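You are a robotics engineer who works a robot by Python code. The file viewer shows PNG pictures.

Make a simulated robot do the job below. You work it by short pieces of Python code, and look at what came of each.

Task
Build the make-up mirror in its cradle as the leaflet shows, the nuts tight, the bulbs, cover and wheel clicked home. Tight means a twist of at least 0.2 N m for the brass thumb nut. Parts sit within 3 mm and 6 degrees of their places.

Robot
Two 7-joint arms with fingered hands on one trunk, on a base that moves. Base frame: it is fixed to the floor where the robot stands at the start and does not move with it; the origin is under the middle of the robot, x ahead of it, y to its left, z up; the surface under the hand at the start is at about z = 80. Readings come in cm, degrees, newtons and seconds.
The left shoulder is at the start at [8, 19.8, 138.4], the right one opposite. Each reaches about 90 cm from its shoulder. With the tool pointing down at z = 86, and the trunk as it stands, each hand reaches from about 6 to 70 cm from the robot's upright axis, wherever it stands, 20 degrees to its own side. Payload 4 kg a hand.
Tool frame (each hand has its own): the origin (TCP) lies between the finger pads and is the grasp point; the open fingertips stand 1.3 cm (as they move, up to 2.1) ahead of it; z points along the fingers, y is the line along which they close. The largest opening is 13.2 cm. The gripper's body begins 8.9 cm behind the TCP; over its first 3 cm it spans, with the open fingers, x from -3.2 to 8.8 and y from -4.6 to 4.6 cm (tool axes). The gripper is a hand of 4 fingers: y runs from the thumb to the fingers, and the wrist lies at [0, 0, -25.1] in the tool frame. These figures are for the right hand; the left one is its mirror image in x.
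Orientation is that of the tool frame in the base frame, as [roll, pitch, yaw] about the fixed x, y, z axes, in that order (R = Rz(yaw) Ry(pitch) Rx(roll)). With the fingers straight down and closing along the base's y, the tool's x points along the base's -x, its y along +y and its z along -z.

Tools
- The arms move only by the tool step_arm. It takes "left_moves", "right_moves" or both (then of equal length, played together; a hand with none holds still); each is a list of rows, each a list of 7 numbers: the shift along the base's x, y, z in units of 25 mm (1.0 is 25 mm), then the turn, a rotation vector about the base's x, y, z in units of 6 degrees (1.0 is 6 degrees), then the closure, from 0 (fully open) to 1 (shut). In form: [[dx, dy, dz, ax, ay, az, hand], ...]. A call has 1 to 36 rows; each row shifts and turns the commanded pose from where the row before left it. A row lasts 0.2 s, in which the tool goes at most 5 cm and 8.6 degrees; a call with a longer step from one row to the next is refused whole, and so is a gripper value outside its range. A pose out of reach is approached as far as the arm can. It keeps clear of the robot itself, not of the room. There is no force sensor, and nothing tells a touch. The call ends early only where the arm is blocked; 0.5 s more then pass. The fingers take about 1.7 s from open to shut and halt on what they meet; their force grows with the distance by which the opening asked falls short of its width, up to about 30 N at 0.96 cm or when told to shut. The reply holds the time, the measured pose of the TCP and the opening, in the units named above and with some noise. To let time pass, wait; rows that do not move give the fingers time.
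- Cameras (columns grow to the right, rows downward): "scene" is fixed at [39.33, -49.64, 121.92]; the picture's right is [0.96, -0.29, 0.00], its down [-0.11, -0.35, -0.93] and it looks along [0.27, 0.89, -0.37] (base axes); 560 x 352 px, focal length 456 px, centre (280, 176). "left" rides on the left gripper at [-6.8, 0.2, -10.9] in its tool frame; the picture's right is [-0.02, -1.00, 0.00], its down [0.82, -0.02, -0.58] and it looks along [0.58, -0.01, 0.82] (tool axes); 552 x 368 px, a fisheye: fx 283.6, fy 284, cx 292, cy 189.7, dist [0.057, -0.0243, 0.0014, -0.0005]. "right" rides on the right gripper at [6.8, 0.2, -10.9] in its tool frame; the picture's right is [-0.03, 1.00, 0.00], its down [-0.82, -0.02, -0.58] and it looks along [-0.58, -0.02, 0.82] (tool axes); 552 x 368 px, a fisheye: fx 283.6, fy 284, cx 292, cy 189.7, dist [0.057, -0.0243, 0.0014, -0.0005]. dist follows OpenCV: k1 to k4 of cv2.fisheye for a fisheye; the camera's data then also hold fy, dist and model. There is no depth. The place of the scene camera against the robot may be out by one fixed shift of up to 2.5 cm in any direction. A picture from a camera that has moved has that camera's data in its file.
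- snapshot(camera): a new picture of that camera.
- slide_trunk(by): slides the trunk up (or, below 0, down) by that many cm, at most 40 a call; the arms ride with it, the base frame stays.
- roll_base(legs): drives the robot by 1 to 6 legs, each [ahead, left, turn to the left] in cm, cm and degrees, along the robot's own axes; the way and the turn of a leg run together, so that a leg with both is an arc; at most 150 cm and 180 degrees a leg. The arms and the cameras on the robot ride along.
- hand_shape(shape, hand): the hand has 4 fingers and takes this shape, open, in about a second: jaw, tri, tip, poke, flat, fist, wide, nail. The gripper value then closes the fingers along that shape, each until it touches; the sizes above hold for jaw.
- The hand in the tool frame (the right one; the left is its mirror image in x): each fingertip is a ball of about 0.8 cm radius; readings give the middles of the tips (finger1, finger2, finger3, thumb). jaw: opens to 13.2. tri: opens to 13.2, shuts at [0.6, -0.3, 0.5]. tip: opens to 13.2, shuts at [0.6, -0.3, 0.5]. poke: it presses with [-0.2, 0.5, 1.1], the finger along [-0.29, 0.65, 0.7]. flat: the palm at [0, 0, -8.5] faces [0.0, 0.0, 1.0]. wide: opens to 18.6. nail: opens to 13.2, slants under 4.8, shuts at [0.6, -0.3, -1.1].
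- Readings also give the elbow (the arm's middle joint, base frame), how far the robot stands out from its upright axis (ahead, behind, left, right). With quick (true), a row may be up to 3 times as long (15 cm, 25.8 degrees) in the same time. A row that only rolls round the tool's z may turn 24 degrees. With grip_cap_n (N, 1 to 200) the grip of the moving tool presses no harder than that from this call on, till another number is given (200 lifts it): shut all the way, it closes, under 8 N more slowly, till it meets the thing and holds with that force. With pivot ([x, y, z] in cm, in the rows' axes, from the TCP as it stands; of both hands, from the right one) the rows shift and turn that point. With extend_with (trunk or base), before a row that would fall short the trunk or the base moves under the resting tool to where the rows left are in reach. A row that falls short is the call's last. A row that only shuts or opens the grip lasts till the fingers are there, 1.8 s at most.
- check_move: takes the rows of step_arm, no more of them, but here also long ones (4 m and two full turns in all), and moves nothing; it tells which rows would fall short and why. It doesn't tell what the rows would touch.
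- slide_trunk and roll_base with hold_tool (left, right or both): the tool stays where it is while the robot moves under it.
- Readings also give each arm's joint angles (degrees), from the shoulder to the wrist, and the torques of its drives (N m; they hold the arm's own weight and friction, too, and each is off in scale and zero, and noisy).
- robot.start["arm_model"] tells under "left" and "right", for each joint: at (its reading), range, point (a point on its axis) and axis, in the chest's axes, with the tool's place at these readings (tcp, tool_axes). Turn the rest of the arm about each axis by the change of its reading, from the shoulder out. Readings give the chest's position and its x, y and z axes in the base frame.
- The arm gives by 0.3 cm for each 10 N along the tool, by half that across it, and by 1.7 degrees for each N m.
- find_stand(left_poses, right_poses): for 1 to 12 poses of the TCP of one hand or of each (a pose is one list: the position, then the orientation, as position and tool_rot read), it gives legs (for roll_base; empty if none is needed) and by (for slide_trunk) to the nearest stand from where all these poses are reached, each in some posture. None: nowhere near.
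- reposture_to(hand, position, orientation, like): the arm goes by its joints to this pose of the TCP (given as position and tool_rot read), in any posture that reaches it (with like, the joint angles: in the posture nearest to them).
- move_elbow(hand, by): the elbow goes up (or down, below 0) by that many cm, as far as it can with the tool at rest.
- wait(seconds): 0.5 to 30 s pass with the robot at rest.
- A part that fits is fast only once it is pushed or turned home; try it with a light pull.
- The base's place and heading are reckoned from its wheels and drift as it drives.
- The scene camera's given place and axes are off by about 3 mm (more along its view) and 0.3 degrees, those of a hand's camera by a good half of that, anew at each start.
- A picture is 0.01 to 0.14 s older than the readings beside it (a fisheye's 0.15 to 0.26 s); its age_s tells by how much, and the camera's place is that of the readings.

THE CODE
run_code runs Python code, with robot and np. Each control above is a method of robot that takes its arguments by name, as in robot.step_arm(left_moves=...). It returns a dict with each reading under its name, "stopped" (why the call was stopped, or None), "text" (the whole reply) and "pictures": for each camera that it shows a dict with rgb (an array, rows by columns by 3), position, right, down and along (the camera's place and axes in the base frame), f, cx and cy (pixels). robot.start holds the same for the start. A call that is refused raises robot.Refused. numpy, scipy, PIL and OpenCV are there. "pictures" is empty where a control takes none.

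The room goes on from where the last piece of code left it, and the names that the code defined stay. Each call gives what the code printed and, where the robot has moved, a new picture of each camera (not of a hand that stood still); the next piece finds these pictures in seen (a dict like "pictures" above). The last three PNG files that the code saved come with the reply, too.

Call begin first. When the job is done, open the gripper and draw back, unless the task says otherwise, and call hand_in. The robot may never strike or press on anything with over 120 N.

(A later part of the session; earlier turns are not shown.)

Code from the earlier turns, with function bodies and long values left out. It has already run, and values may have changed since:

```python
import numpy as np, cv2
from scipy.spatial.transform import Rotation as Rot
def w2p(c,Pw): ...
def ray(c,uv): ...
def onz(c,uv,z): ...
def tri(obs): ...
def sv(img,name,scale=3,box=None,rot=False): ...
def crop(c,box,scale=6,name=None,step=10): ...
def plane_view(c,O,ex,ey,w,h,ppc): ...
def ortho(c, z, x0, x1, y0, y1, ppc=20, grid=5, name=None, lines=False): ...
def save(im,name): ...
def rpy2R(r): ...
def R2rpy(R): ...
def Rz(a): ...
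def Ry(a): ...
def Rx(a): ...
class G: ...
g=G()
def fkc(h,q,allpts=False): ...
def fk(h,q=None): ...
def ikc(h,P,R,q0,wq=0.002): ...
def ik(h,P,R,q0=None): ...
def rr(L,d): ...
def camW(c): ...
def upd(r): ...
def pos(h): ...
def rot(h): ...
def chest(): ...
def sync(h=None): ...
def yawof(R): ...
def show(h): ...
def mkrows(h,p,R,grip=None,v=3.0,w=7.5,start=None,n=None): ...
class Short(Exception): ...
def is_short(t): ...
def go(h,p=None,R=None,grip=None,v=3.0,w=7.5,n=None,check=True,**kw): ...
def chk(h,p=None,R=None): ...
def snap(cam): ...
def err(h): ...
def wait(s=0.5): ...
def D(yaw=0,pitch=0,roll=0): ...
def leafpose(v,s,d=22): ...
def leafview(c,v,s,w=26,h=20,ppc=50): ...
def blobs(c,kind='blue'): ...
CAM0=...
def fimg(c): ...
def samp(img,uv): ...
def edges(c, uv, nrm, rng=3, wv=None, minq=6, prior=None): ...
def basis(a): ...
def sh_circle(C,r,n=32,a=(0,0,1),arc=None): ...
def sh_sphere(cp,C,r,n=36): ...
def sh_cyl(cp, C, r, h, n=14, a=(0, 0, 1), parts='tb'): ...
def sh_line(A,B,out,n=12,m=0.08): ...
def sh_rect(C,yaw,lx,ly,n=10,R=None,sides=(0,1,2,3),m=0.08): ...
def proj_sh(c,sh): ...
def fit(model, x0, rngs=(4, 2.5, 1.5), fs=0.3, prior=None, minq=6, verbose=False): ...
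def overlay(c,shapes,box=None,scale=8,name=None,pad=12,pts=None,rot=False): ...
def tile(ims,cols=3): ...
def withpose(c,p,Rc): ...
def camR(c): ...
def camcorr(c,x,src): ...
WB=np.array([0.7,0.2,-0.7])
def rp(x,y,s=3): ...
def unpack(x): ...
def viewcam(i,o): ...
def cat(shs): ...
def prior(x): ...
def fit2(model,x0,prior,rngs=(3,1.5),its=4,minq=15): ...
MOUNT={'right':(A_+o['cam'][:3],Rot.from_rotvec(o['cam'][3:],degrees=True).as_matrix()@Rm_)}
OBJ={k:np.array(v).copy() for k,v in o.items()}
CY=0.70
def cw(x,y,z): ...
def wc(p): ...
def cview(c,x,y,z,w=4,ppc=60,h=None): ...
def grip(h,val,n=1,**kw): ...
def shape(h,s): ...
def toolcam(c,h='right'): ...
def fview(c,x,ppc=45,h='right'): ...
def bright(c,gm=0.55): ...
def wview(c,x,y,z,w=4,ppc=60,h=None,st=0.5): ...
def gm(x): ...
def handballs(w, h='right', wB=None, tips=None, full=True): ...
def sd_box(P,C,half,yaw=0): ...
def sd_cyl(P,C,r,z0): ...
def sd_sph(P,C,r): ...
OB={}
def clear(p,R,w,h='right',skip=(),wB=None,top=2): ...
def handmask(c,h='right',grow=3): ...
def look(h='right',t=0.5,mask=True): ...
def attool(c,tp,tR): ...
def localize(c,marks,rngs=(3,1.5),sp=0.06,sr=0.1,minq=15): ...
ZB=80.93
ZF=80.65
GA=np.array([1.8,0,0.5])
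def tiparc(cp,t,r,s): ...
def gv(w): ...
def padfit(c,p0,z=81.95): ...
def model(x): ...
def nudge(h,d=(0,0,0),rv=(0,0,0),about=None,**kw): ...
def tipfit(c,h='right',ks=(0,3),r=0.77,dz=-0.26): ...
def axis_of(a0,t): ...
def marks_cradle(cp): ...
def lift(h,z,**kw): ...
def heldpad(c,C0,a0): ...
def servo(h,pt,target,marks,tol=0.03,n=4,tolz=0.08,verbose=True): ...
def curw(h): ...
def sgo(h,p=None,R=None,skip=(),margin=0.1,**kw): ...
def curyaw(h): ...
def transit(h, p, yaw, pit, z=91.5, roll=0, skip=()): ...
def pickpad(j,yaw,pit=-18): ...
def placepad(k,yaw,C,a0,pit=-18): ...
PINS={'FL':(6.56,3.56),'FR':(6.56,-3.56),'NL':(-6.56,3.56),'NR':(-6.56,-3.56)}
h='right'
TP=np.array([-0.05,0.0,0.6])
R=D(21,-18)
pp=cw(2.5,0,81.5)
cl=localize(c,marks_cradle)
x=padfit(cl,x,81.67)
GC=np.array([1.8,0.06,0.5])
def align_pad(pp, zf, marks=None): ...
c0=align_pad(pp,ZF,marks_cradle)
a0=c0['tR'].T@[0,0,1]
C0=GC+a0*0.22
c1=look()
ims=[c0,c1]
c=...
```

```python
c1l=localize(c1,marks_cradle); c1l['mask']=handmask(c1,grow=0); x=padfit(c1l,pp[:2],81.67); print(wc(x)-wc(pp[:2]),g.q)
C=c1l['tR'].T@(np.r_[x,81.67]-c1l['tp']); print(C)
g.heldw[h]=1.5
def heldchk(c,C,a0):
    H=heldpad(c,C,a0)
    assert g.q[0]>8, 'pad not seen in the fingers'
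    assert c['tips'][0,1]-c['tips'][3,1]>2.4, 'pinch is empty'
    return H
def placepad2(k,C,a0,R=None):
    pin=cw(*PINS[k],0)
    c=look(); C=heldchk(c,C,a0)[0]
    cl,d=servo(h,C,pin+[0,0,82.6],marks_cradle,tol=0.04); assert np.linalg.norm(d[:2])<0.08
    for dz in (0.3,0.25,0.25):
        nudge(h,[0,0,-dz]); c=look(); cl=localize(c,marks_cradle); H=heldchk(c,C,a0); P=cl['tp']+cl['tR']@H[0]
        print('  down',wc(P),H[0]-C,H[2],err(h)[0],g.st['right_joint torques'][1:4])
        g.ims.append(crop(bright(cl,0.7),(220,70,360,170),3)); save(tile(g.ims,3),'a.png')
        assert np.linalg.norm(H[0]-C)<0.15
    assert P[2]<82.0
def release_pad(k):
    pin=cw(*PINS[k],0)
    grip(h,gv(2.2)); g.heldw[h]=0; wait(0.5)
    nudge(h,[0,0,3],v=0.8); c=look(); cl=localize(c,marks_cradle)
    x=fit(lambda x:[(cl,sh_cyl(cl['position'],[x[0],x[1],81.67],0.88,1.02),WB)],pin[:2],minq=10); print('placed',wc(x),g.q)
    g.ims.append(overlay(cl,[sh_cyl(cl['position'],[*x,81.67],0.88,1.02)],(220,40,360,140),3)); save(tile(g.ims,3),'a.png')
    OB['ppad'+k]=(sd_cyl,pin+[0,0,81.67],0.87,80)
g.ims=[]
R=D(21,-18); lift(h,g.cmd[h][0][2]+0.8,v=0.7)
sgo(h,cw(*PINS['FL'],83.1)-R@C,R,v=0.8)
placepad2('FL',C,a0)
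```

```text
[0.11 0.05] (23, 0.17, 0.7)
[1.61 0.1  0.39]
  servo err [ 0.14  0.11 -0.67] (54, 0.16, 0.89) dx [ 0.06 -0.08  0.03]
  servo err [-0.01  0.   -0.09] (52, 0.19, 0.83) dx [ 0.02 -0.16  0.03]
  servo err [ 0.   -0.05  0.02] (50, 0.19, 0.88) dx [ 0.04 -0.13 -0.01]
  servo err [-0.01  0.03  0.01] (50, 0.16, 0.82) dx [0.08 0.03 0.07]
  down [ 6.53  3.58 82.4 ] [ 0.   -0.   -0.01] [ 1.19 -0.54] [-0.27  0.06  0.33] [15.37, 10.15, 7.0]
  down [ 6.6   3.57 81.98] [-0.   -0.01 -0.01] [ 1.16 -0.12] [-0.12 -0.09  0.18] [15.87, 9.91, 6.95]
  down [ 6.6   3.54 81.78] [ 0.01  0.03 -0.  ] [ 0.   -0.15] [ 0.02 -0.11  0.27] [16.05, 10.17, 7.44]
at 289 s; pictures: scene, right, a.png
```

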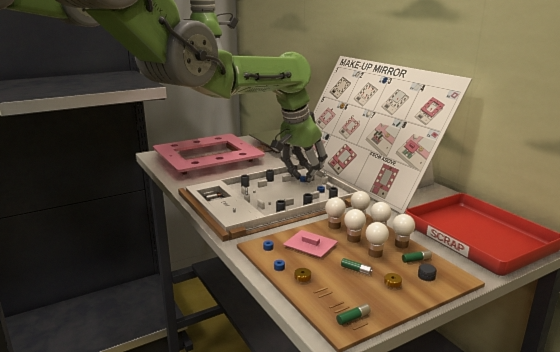

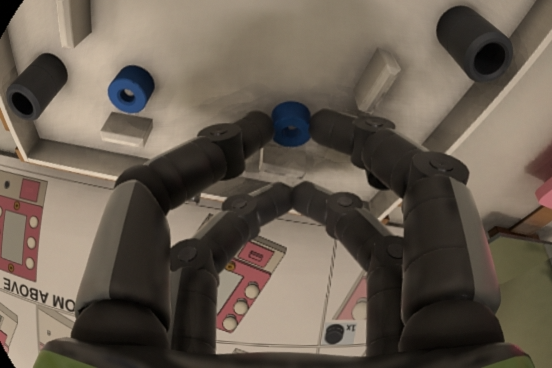

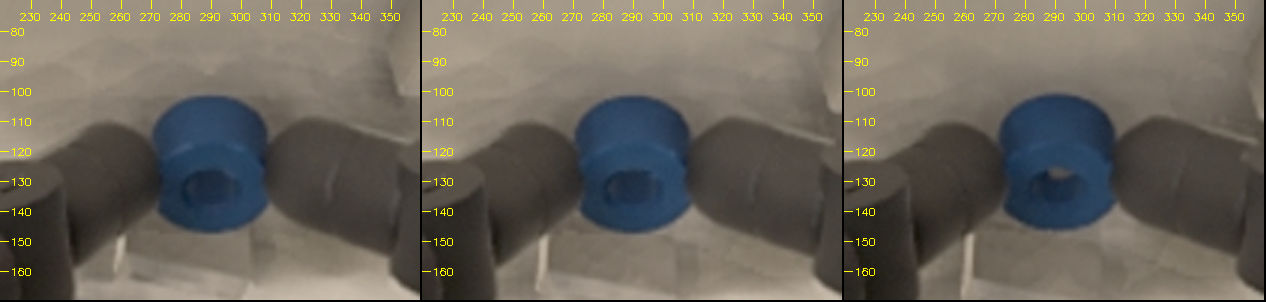

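```python
release_pad('FL')
def pickpad2(j,yaw,pit=-18,z=90):
    R=D(yaw,pit); pp=np.r_[OBJ['pads'][j],81.8]
    if abs(g.grip[h]-gv(2.7))>0.01: lift(h,max(g.cmd[h][0][2],88)); grip(h,gv(2.7))
    transit(h,pp-R@GC,yaw,pit,z=z); sgo(h,pp+[0,0,1.5]-R@GC,R,skip=[f'pad{j}'])
    c0=align_pad(pp,ZB); a0=c0['tR'].T@[0,0,1]; C0=GC+a0*0.15; print(heldpad(c0,C0,a0))
    grip(h,1.0,grip_cap_n=5); wait(0.7); c1=look(); g.heldw[h]=1.5; H1=heldchk(c1,C0,a0); print(H1,g.st['right_fingertips'])
    # depth along the view from the known height of the tips
    cp=MOUNT[h][0]; C=H1[0]+(C0-H1[0])@a0*(H1[0]-cp)/((H1[0]-cp)@a0)
    nudge(h,[0,0,0.7],v=0.7); c2=look(t=1.5); H=heldchk(c2,C,a0); print('held',H,g.st['right_fingertips']); OB.pop(f'pad{j}')
    g.ims+=[crop(bright(k,0.7),(220,70,360,170),3) for k in (c0,c2)]; save(tile(g.ims,3),'a.png')
    return H[0],a0
GC=np.array([1.85,0.1,0.5])
C,a0=pickpad2(3,155); show(h)
```

```text
placed [6.59 3.54] (28, 0.12, 1.0)
  pick [ 0.09 -0.04] [ 0.18  0.01 -1.04] (12, 0.04, 1.0)
  pick [ 0.05 -0.07] [-0.02  0.01 -0.52] (14, 0.13, 1.0)
  pick [ 0.04 -0.08] [-0.03 -0.03 -0.07] (14, 0.05, 1.0)
  pick [ 0.04 -0.09] [-0.02 -0.03 -0.05] (14, 0.07, 1.0)
(array([1.79, 0.13, 0.35]), array([-0.32,  0.01, -0.95]), array([-0.39, -0.19]))
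(array([1.76, 0.02, 0.34]), array([-0.33,  0.01, -0.94]), array([-1.24, -0.32])) [[1.85, 1.37, 0.48], [-1.77, 0.6, 0.38], [-1.8, -0.55, 0.45], [1.79, -1.44, 0.53]]
held (array([1.77, 0.04, 0.39]), array([-0.31,  0.02, -0.95]), array([ 0.15, -0.9 ])) [[1.76, 1.53, 0.52], [-1.83, 0.61, 0.5], [-1.74, -0.62, 0.54], [1.79, -1.44, 0.53]]
right t 308.4 pos [59.33  4.54 83.56] rv [ 24.45  -5.18 153.12] w 0.93 q [2.3, -21.0, 49.1, 62.3, 135.5, 136.6, -118.0] chest z 139.65
at 308 s; pictures: scene, right, a.png
```

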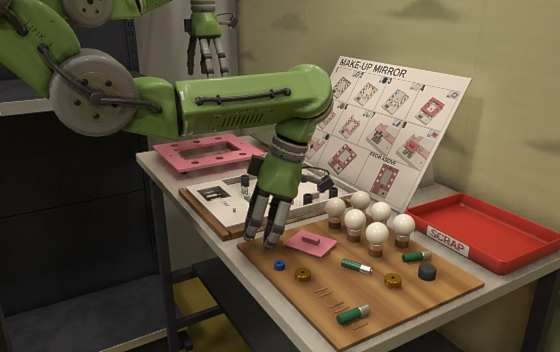

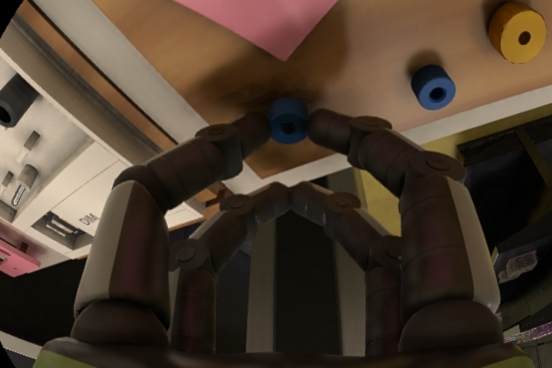

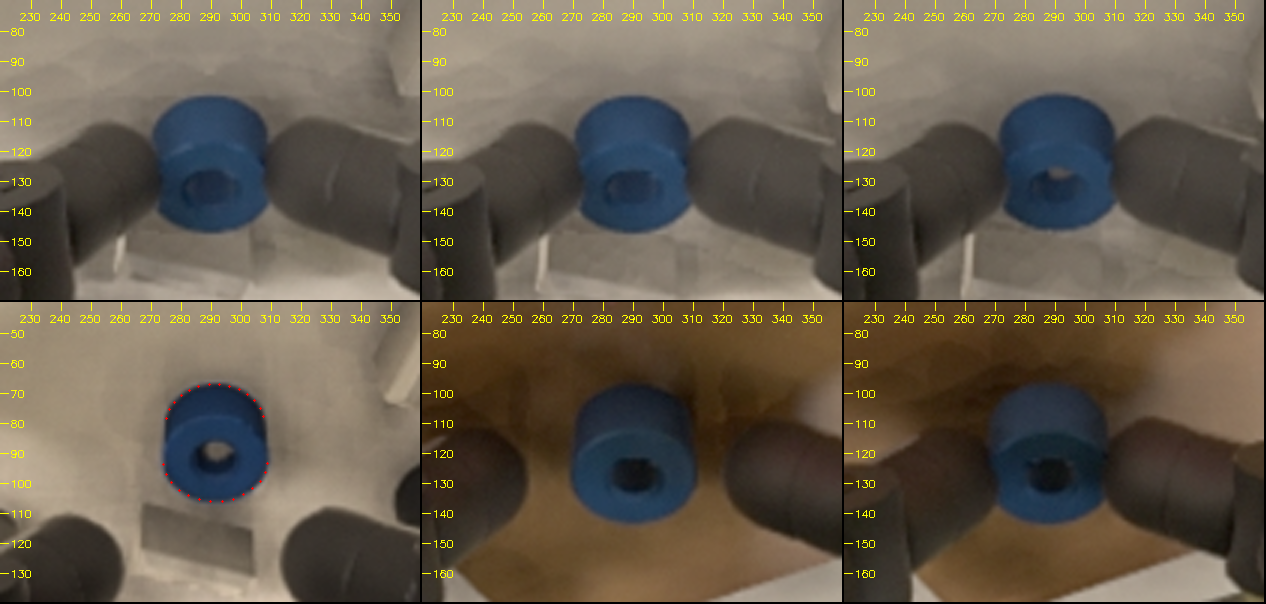

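```python
g.ims=[]
R=D(160,-18)
lift(h,86.8,v=1.0)
sgo(h,np.r_[cw(-5,-3,0)[:2]-(R@C)[:2],86.8],R,v=1.0,w=3,margin=0.5); c=look(); print(heldchk(c,C,a0))
sgo(h,np.r_[cw(*PINS['NL'],0)[:2]-(R@C)[:2],86.8],R,v=1.0,margin=0.5)
sgo(h,cw(*PINS['NL'],83.3)-R@C,R,v=1.0)
placepad2('NL',C,a0); show(h)
```

```text
(array([ 1.8 , -0.01,  0.39]), array([-0.32,  0.01, -0.95]), array([-0.5, -0.4]))
  servo err [-0.05  0.06 -0.91] (50, 0.07, 0.98) dx [0.08 0.04 0.02]
  servo err [0.02 0.03 0.01] (46, 0.07, 0.98) dx [ 0.05 -0.02  0.07]
  down [-6.65  3.48 82.26] [-0.02 -0.   -0.01] [ 1.35 -0.21] [-0.11 -0.07  0.12] [14.49, 9.81, 6.71]
  down [-6.61  3.57 81.99] [-0.06 -0.01 -0.03] [ 0.13 -0.3 ] [-0.04 -0.08  0.16] [14.6, 10.36, 6.75]
  down [-6.64  3.6  81.81] [-0.04  0.01 -0.02] [-0.46 -0.99] [0.1  0.   0.18] [15.16, 9.78, 6.56]
right t 324.0 pos [68.17 27.86 82.69] rv [ 25.19  -4.35 158.02] w 0.89 q [-26.8, 20.5, 21.1, 41.9, 153.1, 118.2, -83.6] chest z 139.65
at 324 s; pictures: scene, right, a.png
```

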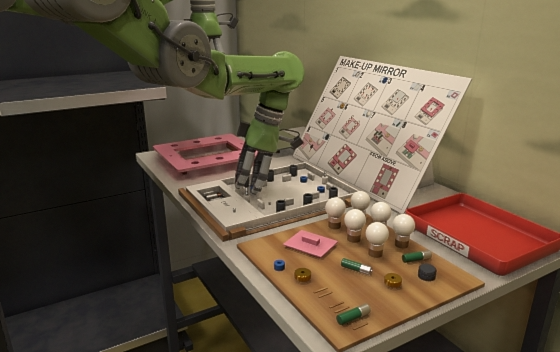

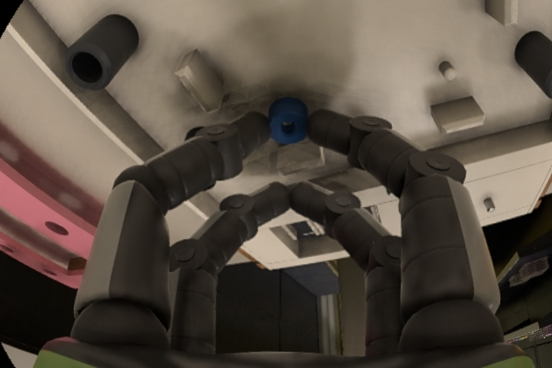

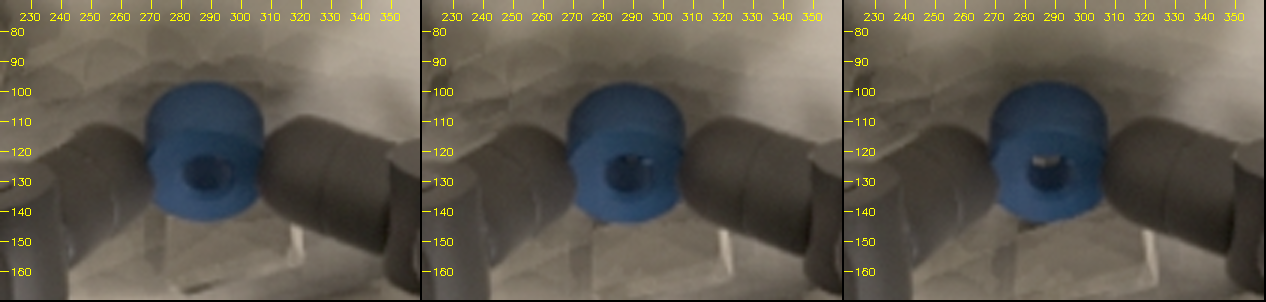

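```python
release_pad('NL')
for yaw in range(120,190,10):
    R=D(yaw,-18); print(yaw,clear(np.r_[OBJ['pads'][2],81.73]-R@GC,R,2.7,skip=['pad2']))
for yaw in range(190,215,2):
    R=D(yaw,-18); print(yaw,clear(cw(*PINS['NR'],81.68)-R@GA,R,2.2))
C,a0=pickpad2(2,140); show(h)
```

```text
placed [-6.6  3.6] (25, 0.11, 1.0)
120 [(2.5, 'cover'), (2.78, 'nut0')]
130 [(2.35, 'nut0'), (2.51, 'cover')]
140 [(1.89, 'nut0'), (2.58, 'cover')]
150 [(1.42, 'nut0'), (2.73, 'cover')]
160 [(0.96, 'nut0'), (2.95, 'cover')]
170 [(0.57, 'nut0'), (3.23, 'cover')]
180 [(0.28, 'nut0'), (3.58, 'cover')]
190 [(-0.27, 'stud-1'), (-0.01, 'sock0')]
192 [(-0.2, 'stud-1'), (0.08, 'sock0')]
194 [(-0.11, 'stud-1'), (0.18, 'sock0')]
196 [(0.0, 'stud-1'), (0.28, 'sock0')]
198 [(0.12, 'stud-1'), (0.3, 'gS-1-1')]
200 [(0.22, 'gS-1-1'), (0.25, 'stud-1')]
202 [(0.15, 'gS-1-1'), (0.38, 'stud-1')]
204 [(0.08, 'gS-1-1'), (0.37, 'sock0')]
206 [(0.02, 'gS-1-1'), (0.27, 'sock0')]
208 [(-0.05, 'gS-1-1'), (0.16, 'sock0')]
210 [(-0.11, 'gS-1-1'), (0.06, 'sock0')]
212 [(-0.17, 'gS-1-1'), (-0.03, 'sock0')]
214 [(-0.23, 'gS-1-1'), (-0.14, 'sock0')]
  pick [ 0.06 -0.06] [ 0.01 -0.08 -1.26] (26, 0.32, 0.65)
  pick [ 0.02 -0.07] [ 0.    0.02 -0.43] (23, 0.31, 0.57)
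  pick [ 0.07 -0.09] [ 0.1   0.04 -0.13] (23, 0.45, 0.57)
  pick [ 0.02 -0.11] [-0.11 -0.01 -0.  ] (18, 0.17, 0.78)
  pick [-0.04 -0.03] [-0.1   0.11 -0.13] (21, 0.27, 0.62)
(array([1.77, 0.09, 0.33]), array([-0.3 ,  0.01, -0.95]), array([ 0.63, -0.27]))
(array([1.85, 0.22, 0.37]), array([-0.33,  0.  , -0.94]), array([-1.25, -0.14])) [[1.79, 1.71, 0.41], [-1.78, 0.66, 0.52], [-1.8, -0.55, 0.57], [1.86, -1.36, 0.47]]
held (array([1.87, 0.19, 0.34]), array([-0.3 , -0.  , -0.95]), array([0.32, 0.19])) [[1.78, 1.72, 0.47], [-1.81, 0.73, 0.54], [-1.8, -0.55, 0.57], [1.86, -1.36, 0.47]]
right t 343.3 pos [57.89 -1.31 83.27] rv [ 22.2   -8.06 138.62] w 0.93 q [15.6, -23.6, 50.1, 63.4, 137.1, 135.3, -115.6] chest z 139.64
at 343 s; pictures: scene, right, a.png
```

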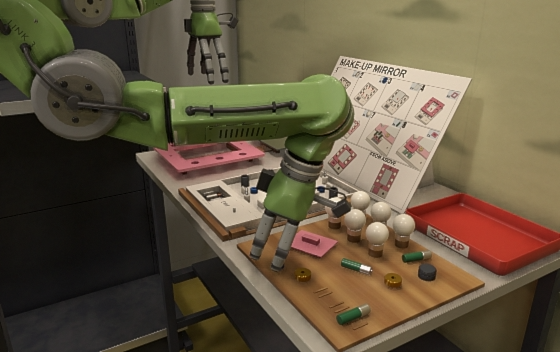

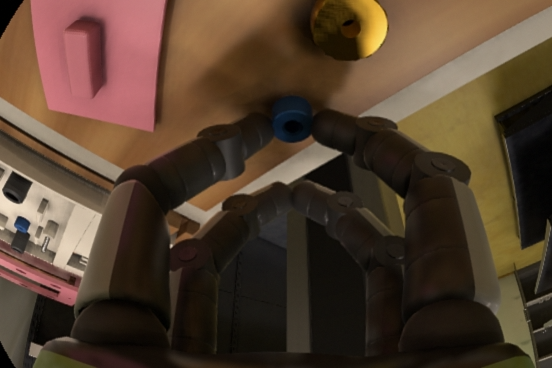

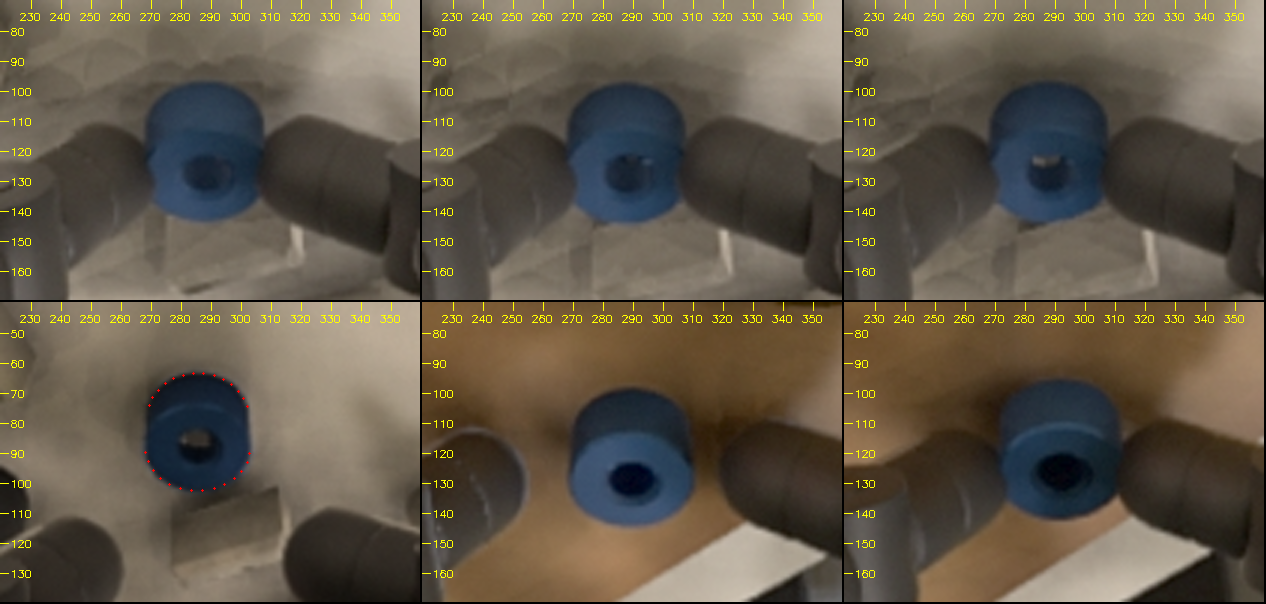

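```python
g.ims=[]
R=D(200,-18)
lift(h,86.5,v=1.0)
sgo(h,[65,3,86.5],D(165,-18),v=1.0,w=3,margin=0.5); c=look(); print(heldchk(c,C,a0))
sgo(h,np.r_[cw(*PINS['NR'],0)[:2]-(R@C)[:2],86.8],R,v=1.0,w=3,margin=0.5); c=look(); print(heldchk(c,C,a0))
sgo(h,cw(*PINS['NR'],83.3)-R@C,R,v=1.0)
placepad2('NR',C,a0); show(h)
```

```text
(array([1.89, 0.2 , 0.34]), array([-0.31,  0.01, -0.95]), array([-0.23, -0.24]))
(array([1.91, 0.2 , 0.35]), array([-0.31,  0.  , -0.95]), array([-0.16, -0.1 ]))
  servo err [-0.01  0.13 -0.95] (53, 0.13, 0.92) dx [-0.03  0.03  0.05]
  servo err [0.08 0.01 0.09] (49, 0.14, 0.86) dx [-0.01 -0.01  0.02]
  servo err [ 0.01  0.02 -0.04] (51, 0.17, 0.84) dx [-0.06  0.02  0.04]
  down [-6.59 -3.57 82.31] [-0.02 -0.02 -0.01] [ 0.48 -0.24] [-0.15 -0.11  0.16] [13.42, 10.25, 6.57]
  down [-6.62 -3.5  82.15] [-0.06  0.02 -0.03] [1.85 0.61] [-0.17 -0.09  0.21] [12.71, 9.39, 6.24]
  down [-6.7  -3.56 81.87] [-0.06  0.03 -0.02] [-0.11  0.62] [-0.27 -0.05  0.17] [13.82, 9.98, 6.44]
right t 359.3 pos [67.83 19.8  82.71] rv [ -25.55   -4.29 -158.47] w 0.94 q [-23.9, 13.7, 33.4, 34.9, 137.6, 124.6, -129.9] chest z 139.64
at 359 s; pictures: scene, right, a.png
```

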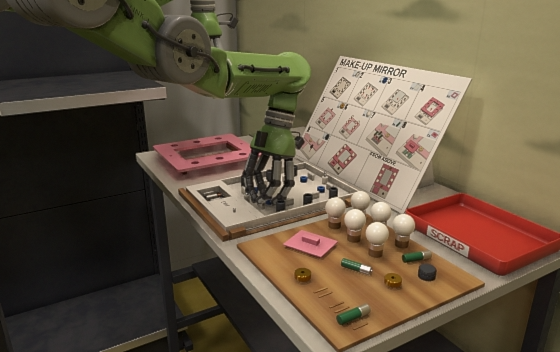

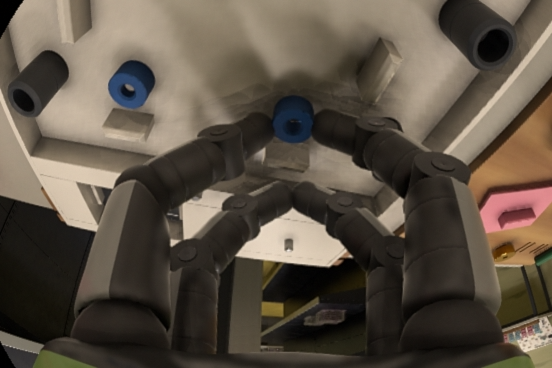

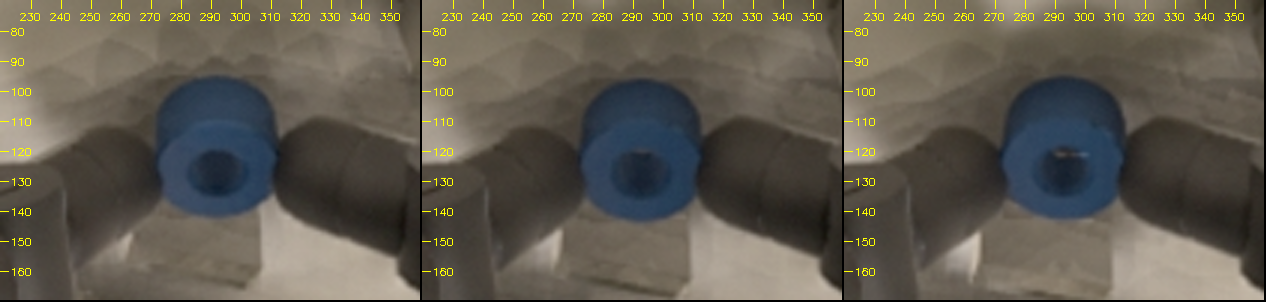

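```python
nudge(h,[0,0,-0.1]); release_pad('NR')
lift(h,92); sgo(h,[70,22,94],D(100,0)); sgo(h,[72,23.7,95],D(0,10)); c=look(); cl=localize(c,marks_cradle)
for k in PINS:
    x=fit(lambda x:[(cl,sh_cyl(cl['position'],[x[0],x[1],81.67],0.88,1.02),WB)],cw(*PINS[k],0)[:2],minq=10); print(k,wc(x),g.q)
save(cview(cl,0,0,81.67,22,40,24),'a.png')
sgo(h,[68,-8,95],D(0,0)); show(h); show('left')
```

```text
placed [-6.61 -3.54] (24, 0.2, 1.0)
FL [6.59 3.56] (10, 0.07, 1.0)
FR [ 6.6  -3.61] (20, 0.15, 1.0)
NL [-6.61  3.6 ] (28, 0.17, 1.0)
NR [-6.59 -3.56] (28, 0.15, 1.0)
right t 374.6 pos [67.74 -8.05 94.96] rv [-0.3  0.3 -0.1] w 2.2 q [16.0, -7.5, 35.2, 83.0, 123.1, 143.7, 16.7] chest z 142.66
left t 374.6 pos [ 69.93  54.04 103.2 ] rv [ 0.4 -0.2 -0.1] w 13.2 q [16.9, -20.4, 78.9, 51.7, 55.3, -142.1, 129.0] chest z 142.66
at 375 s; pictures: scene, right, a.png
```

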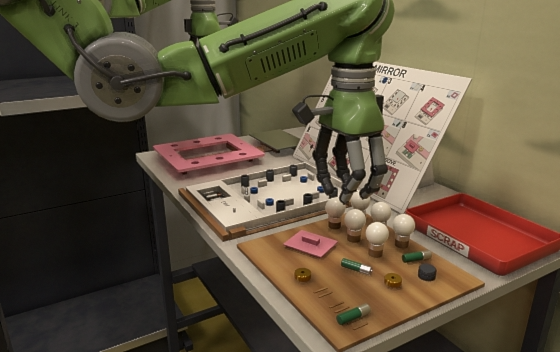

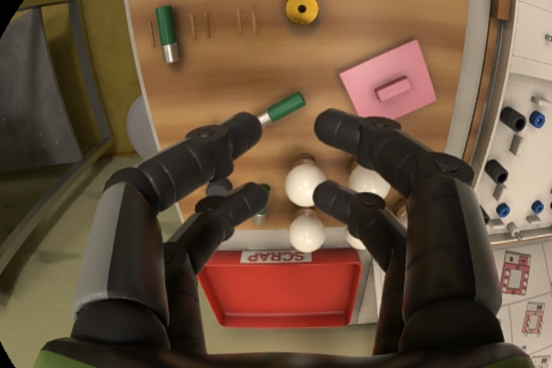

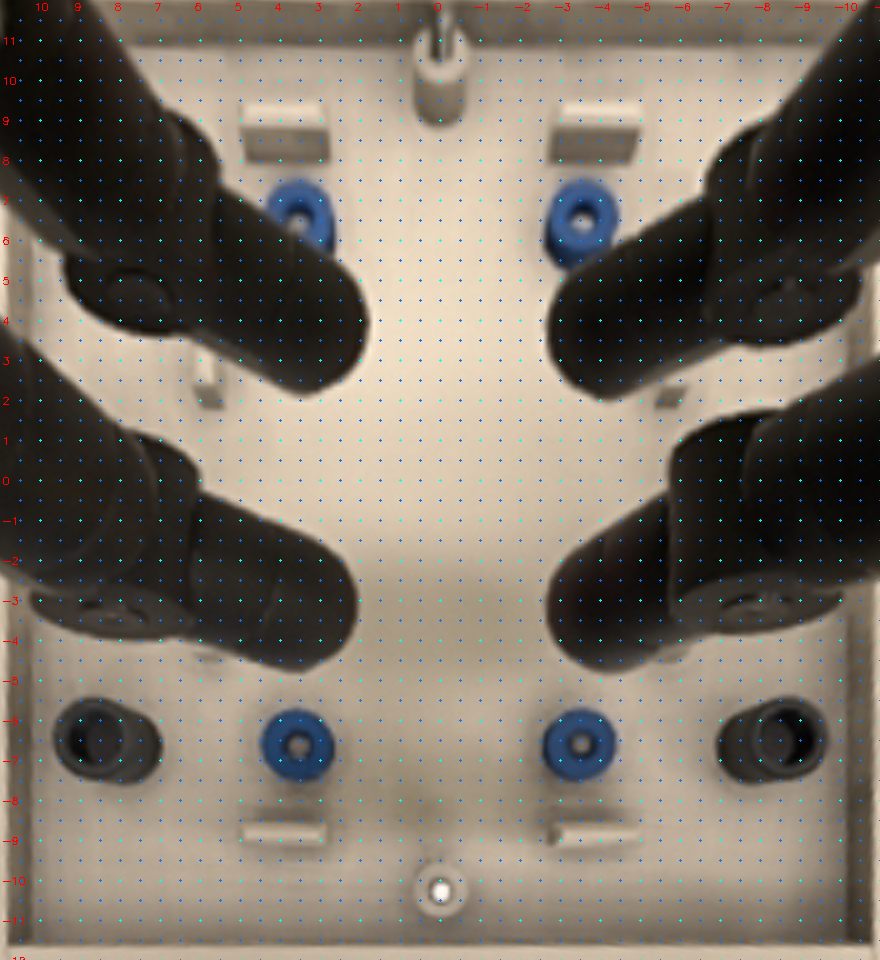

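```python
h='left'
LC=[]
def rawlook(h):
    wait(0.5); c=snap(h); c['tp']=pos(h); c['tR']=rot(h); c['hand']=h; c['tips']=np.array(g.st[h+'_fingertips']); return c
sync('left')
for p,R in [([74,40,98],D(0)),([76,26,94],D(0)),([74,26,93],D(-60)),([74,26,93],D(-120)),([72,25,92],D(-180)),([73,27,96],D(-180,-15)),([73,27,93],D(-240)),([72,42,96],D(-180))]:
    go(h,p,R); LC.append(rawlook(h)); show(h)
A=np.array([c['tR'].T@(c['position']-c['tp']) for c in LC]).mean(0); Rm=Rot.from_matrix([camR(c)@c['tR'] for c in LC]).mean().as_matrix()
CAM0['left']=(A,Rm); MOUNT['left']=(A,Rm); print(A,Rm)
save(tile([cv2.resize(c['rgb'],None,fx=0.8,fy=0.8) for c in LC]),'a.png')
go(h,[80,55,97],D(-180)); c=rawlook(h); LC.append(c); show(h); sv(c['rgb'],'b.png',3,rot=True)
```

```text
left t 377.4 pos [74.01 39.88 97.96] rv [-0.2 -0.1 -0. ] w 13.2 q [-2.9, -13.2, 71.1, 45.7, 47.2, -130.0, 140.5] chest z 141.77
left t 379.5 pos [75.95 25.95 94.19] rv [-0.1 -0.1 -0. ] w 13.2 q [-19.8, 1.4, 60.1, 35.0, 40.2, -118.6, 150.4] chest z 141.19
left t 382.0 pos [73.94 25.94 93.01] rv [  0.14   0.04 -60.  ] w 13.2 q [-20.8, -2.2, 56.2, 44.9, 42.3, -122.7, 93.7] chest z 140.89
left t 384.5 pos [74.01 26.   93.05] rv [  -0.18    0.31 -120.  ] w 13.2 q [-20.8, 0.5, 49.2, 51.5, 44.8, -126.5, 36.2] chest z 140.93
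left t 386.9 pos [71.96 24.99 91.98] rv [ -0.    -0.31 179.9 ] w 13.2 q [-22.9, -0.7, 43.3, 60.5, 46.6, -129.6, -19.9] chest z 140.44
left t 388.4 pos [73.02 26.9  96.13] rv [ 23.32  -0.18 178.37] w 13.2 q [-17.4, 11.6, 50.3, 37.1, 65.6, -148.8, -10.0] chest z 140.55
left t 391.2 pos [72.88 26.96 93.16] rv [ -0.02  -0.27 119.8 ] w 13.2 q [-20.1, 3.6, 34.3, 69.4, 51.3, -136.6, -78.1] chest z 140.54
left t 393.8 pos [71.83 41.95 96.03] rv [ -0.   -0.  179.9] w 13.2 q [-0.2, -10.3, 52.2, 69.3, 57.3, -144.4, -32.1] chest z 140.27
[ -6.85   0.09 -11.02] [[-0.03 -1.   -0.  ]
 [ 0.82 -0.02 -0.58]
 [ 0.58 -0.01  0.82]]
left t 396.5 pos [79.77 55.17 97.1 ] rv [ -0.   -0.  179.9] w 13.2 q [14.9, 15.4, 37.5, 55.1, 52.5, -137.9, -52.0] chest z 139.86
at 396 s; pictures: scene, left, a.png, b.png
```

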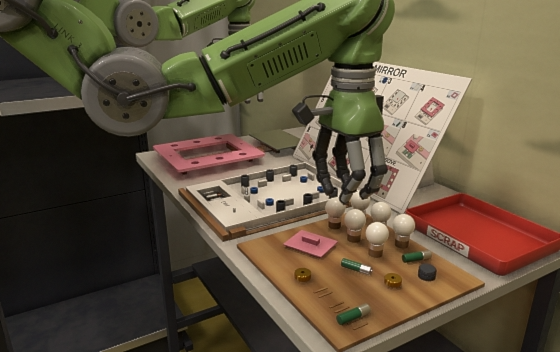

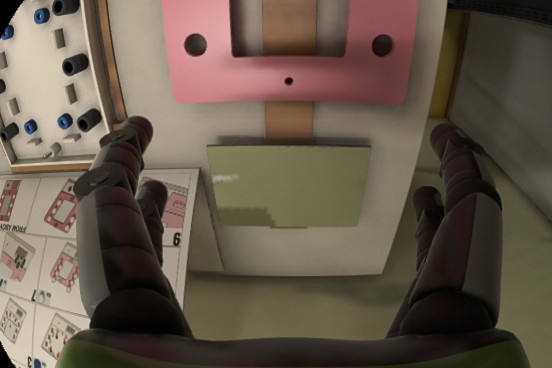

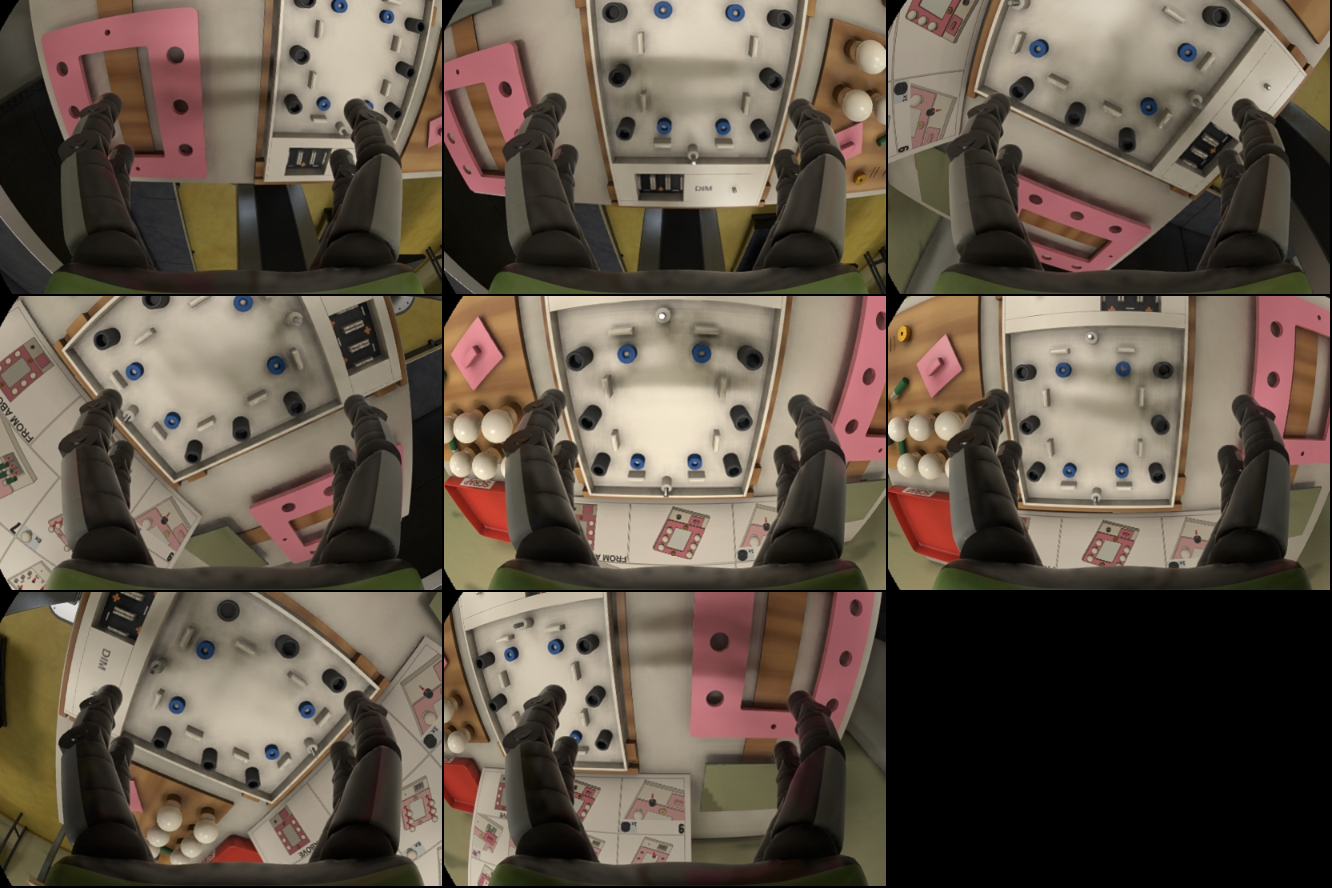

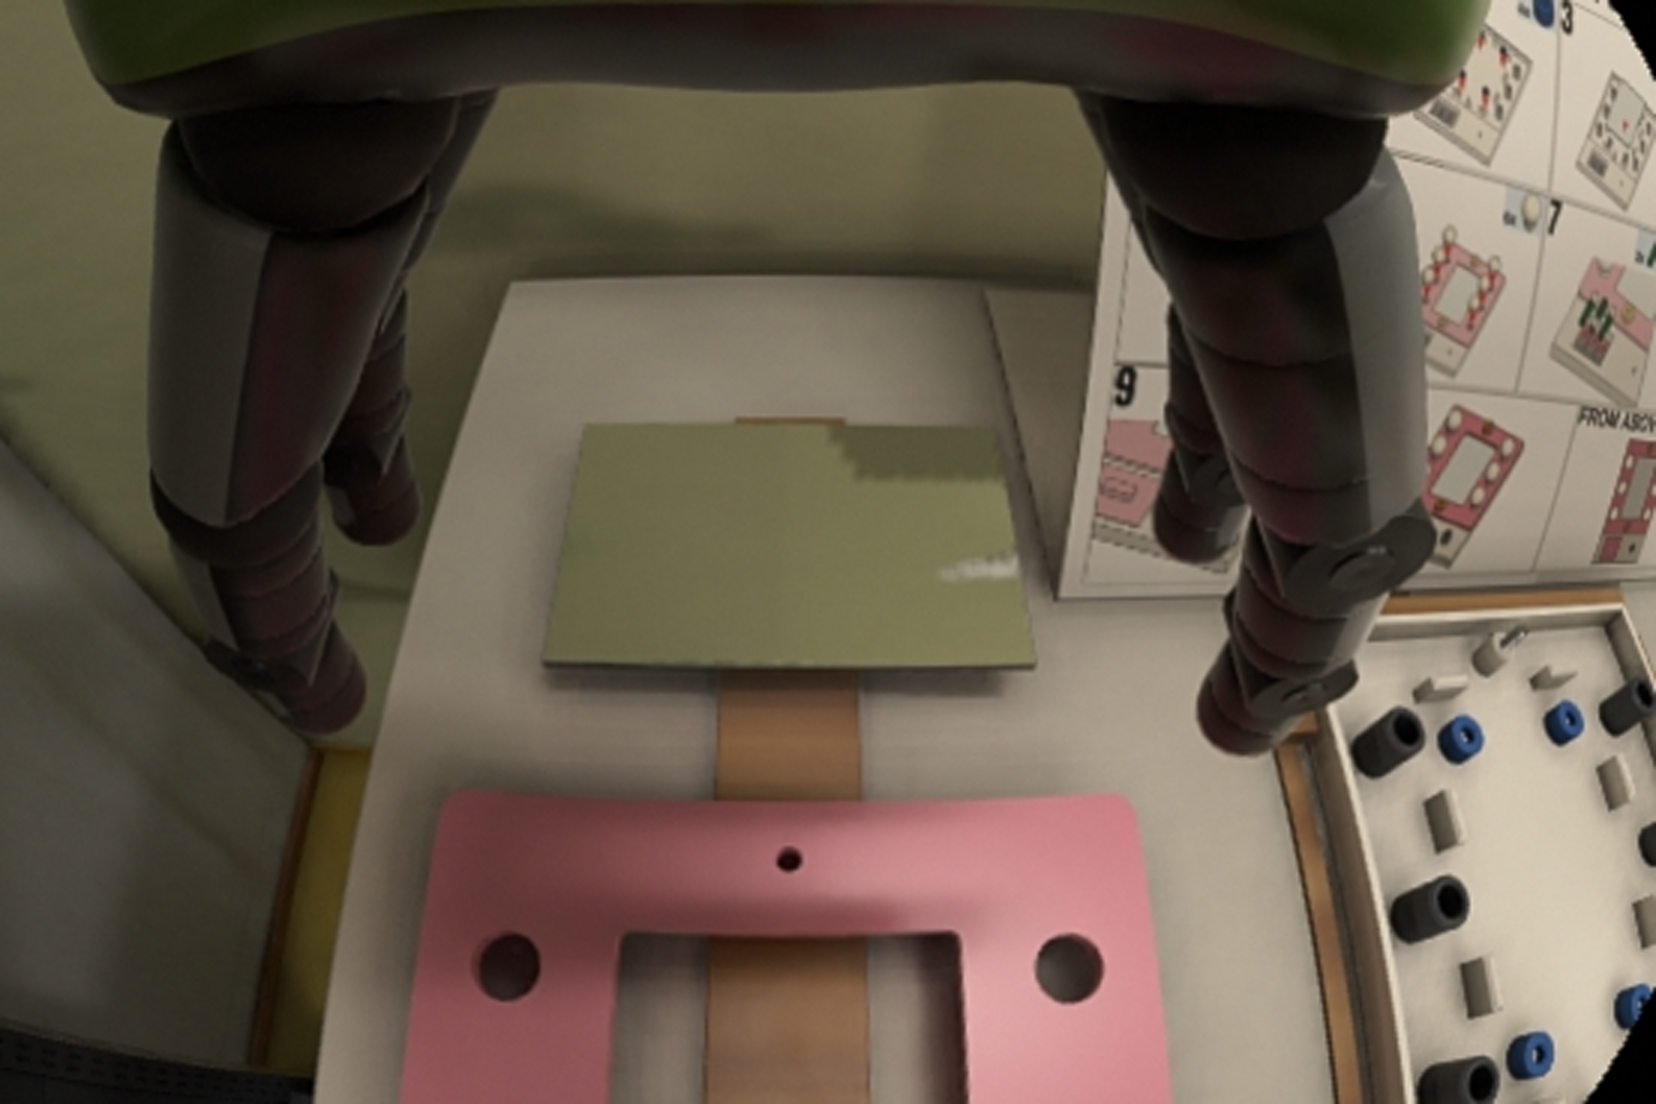

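```python
A,Rm=CAM0['left']
for c in LC:
    tR1=(Rm.T@camR(c)).T; c['rR']=Rot.from_matrix([tR1,c['tR']]).mean().as_matrix(); c['rp']=(c['position']-tR1@A+c['tp'])/2; c['mask']=handmask(c,'left',6)
PADW=[cw(sx*6.6,sy*3.57,81.67) for sx in (-1,1) for sy in (-1,1)]
def marks_all(cp): return marks_cradle(cp)+[(cat([sh_cyl(cp,p,0.88,1.02,8) for p in PADW]),WB)]
def model(x):
    out=[]
    for i,c in enumerate(LC):
        v=x[6+6*i:12+6*i]; tR=Rot.from_rotvec(v[3:],degrees=True).as_matrix()@c['rR']; tp=c['rp']+v[:3]
        d=withpose(c,tp+tR@(A+x[:3]),Rot.from_rotvec(x[3:6],degrees=True).as_matrix()@Rm@tR.T)
        out+=[(d,sh,wv) for sh,wv in marks_all(d['position'])]
    return out
def prior(x):
    v=x[6:].reshape(-1,6); return np.r_[x[:3]/0.4,x[3:6]/0.3,(v[:,:3]/0.05).ravel(),(v[:,3:]/0.08).ravel()]*0.45
x=fit2(model,np.zeros(6+6*len(LC)),prior,rngs=(7,4,2,1.5),minq=12); print(x[:6],g.sd[:6],g.q); print(x[6:].reshape(-1,6))
MOUNT['left']=(A+x[:3],Rot.from_rotvec(x[3:6],degrees=True).as_matrix()@Rm)
LG=[attool(c,c['rp'],c['rR']) for c in (LC[0],LC[7],LC[8])]
for p,R in [([84,54,93],D(-180,15)),([84,56,93],D(-230)),([84,55,93],D(-120)),([84,55,94],D(-30)),([68,55,95],D(-90)),([66,55,95],D(-180))]:
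    try: go(h,p,R)
    except Short as e: print(e); break
    LG.append(look(h)); show(h)
save(tile([cv2.resize(c['rgb'],None,fx=0.8,fy=0.8) for c in LG]),'a.png')
```

```text
[ 0.02  0.02 -0.17  0.09 -0.06 -0.14] [0.02 0.02 0.02 0.04 0.04 0.03] (1707, 0.11, 0.98)
[[ 0.06 -0.02 -0.01  0.02 -0.01 -0.03]
 [ 0.04 -0.02 -0.04 -0.01  0.01  0.  ]
 [ 0.03 -0.05 -0.02 -0.02 -0.01 -0.08]
 [-0.07 -0.11  0.02 -0.01  0.01 -0.02]
 [ 0.02 -0.08 -0.02  0.01 -0.01 -0.03]
 [-0.01  0.07 -0.03  0.08  0.01  0.  ]
 [ 0.06 -0.04 -0.02 -0.   -0.01 -0.01]
 [ 0.09  0.04  0.05  0.   -0.02  0.06]
 [ 0.12 -0.1   0.07 -0.08 -0.01  0.09]]
left t 397.8 pos [84.   54.   93.12] rv [-23.31   0.04 178.28] w 13.2 q [14.3, 12.7, 27.2, 65.4, 39.2, -110.5, -67.6] chest z 139.86
left t 400.2 pos [83.92 55.98 93.08] rv [ -0.06   0.17 130.1 ] w 13.2 q [14.9, 30.2, 19.4, 49.3, 42.4, -122.4, -112.0] chest z 139.86
left t 404.1 pos [83.89 55.08 93.  ] rv [  -0.02    0.27 -120.1 ] w 13.2 q [13.7, 25.2, 32.6, 38.6, 40.0, -118.7, -3.2] chest z 139.55
left t 407.4 pos [83.84 54.9  94.01] rv [  0.15   0.17 -30.  ] w 13.2 q [13.7, 22.6, 44.9, 26.7, 38.2, -115.5, 85.2] chest z 139.24
left t 410.1 pos [67.7  55.03 95.1 ] rv [ -0.08   0.39 -90.  ] w 13.2 q [19.0, -22.5, 69.2, 58.8, 49.1, -133.6, 30.9] chest z 139.95
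left t 413.3 pos [65.84 54.97 94.9 ] rv [  -0.      0.31 -179.9 ] w 13.2 q [20.1, -21.2, 57.9, 74.3, 56.7, -143.9, -52.6] chest z 139.52
at 413 s; pictures: scene, left, a.png
```

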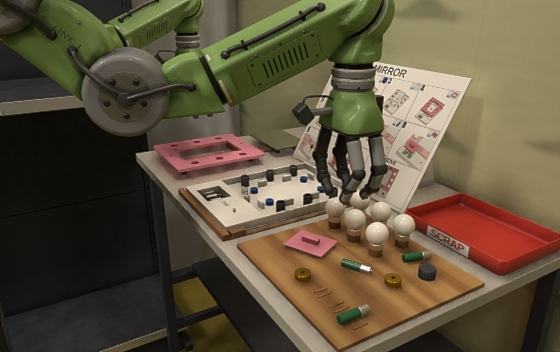

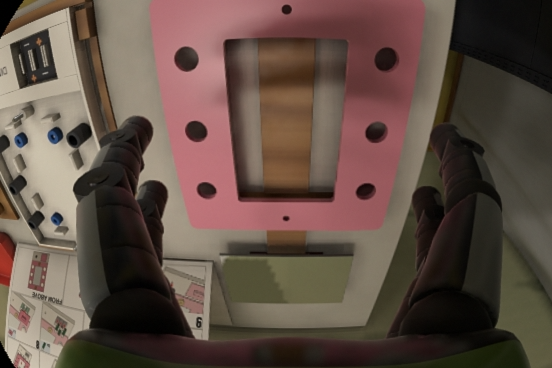

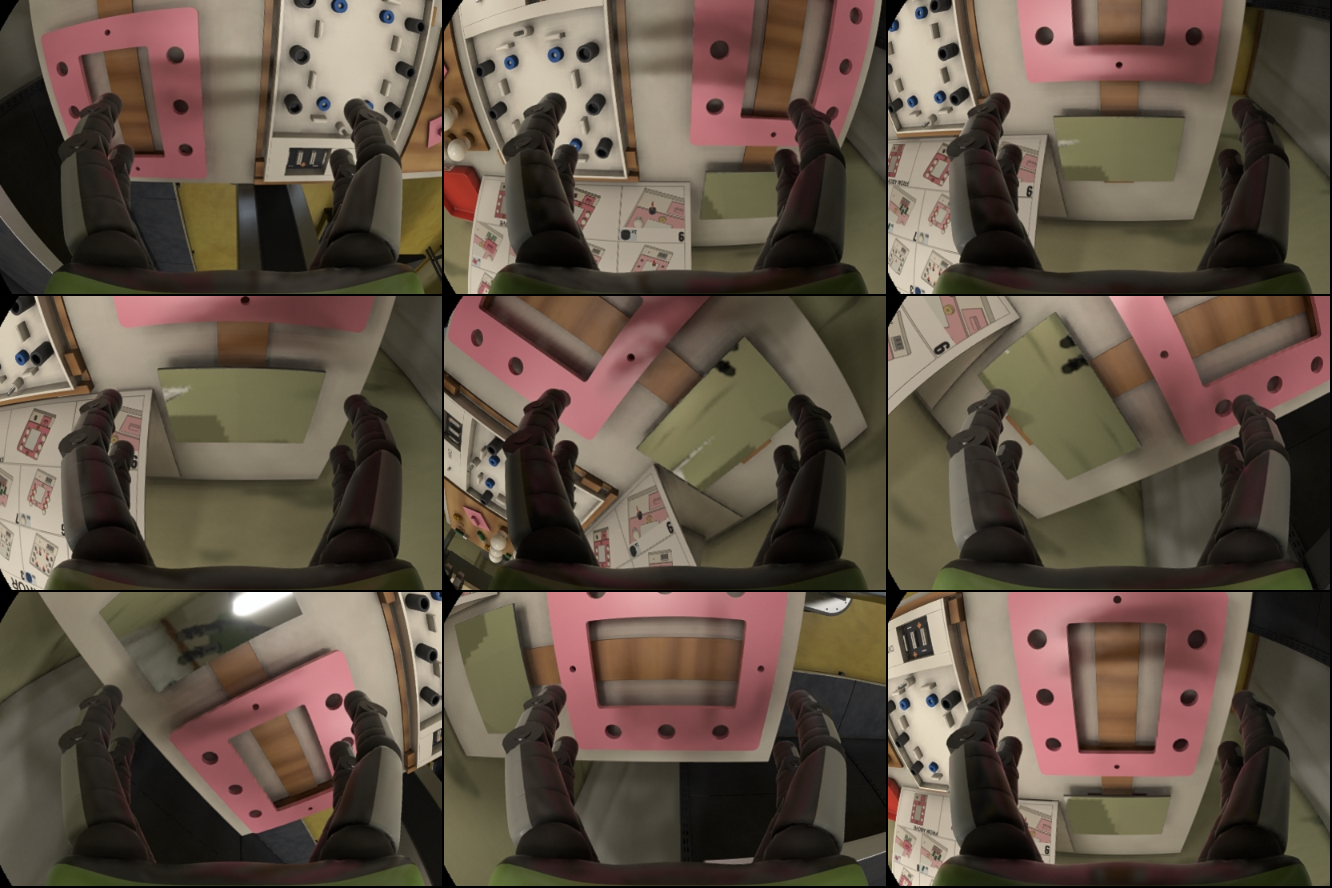

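```python
c2=LG[2]; c8=LG[8]
print(tri([(c2,rp(789,859)),(c8,(286,218))]), tri([(c2,rp(585,424)),(LG[3],(304/0.8,(442-296)/0.8))]))
zf=tri([(c2,rp(789,859)),(c8,(286,218))])[0][2]
k=onz(c8,[(286,218),(287,9)],zf); print(k)
WP=np.array([-0.8,0.5,0.2])
def frame_marks(C,R,hx=10.15,hr=0.36,sr=1.08):
    a=R[:,2]
    holes=[sh_circle(C+R@[sx*6.59,sy*8.2,0],sr,14,a) for sx in (-1,0,1) for sy in (-1,1)]+[sh_circle(C+R@[sx*hx,0,0],hr,10,a) for sx in (-1,1)]
    return cat(holes)
def model(x):
    R=Rz(x[3]); return [(c,frame_marks(x[:3],R,*x[4:7]),np.array([1.,0,0])) for c in LG]
FR=fit(model,[*k.mean(0),0.7,10.15,0.36,1.08],minq=15); print(FR,g.q)
k=onz(c2,[rp(585,424),rp(996,430),rp(1035,664),rp(543,661)],82.0); print(k)
save(tile([wview(LG[i],91,55.5,82.0,22,32,18,1) for i in (2,3,5,6)],2),'a.png')
save(tile([wview(LG[i],FR[0],FR[1],FR[2],26,30,28,1) for i in (7,8)],2),'b.png')
S=snap('scene'); crop(S,(130,110,320,190),8,'c.png')
```

```text
(array([79.08, 54.87, 83.1 ]), [array([-0.43, -0.  ]), array([0.36, 0.  ])]) (array([96.61, 63.72, 82.54]), [array([ 0.29, -0.24]), array([-0.34,  0.27])])
[[79.08 54.84 83.1 ]
 [58.85 54.61 83.1 ]]
[68.99 54.68 82.98  0.77 10.18  0.35  1.04] (507, 0.27, 0.77)
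[[97.15 63.87 82.  ]
 [97.19 46.39 82.  ]
 [86.18 46.36 82.  ]
 [85.95 63.65 82.  ]]
at 413 s; pictures: a.png, b.png, c.png
```

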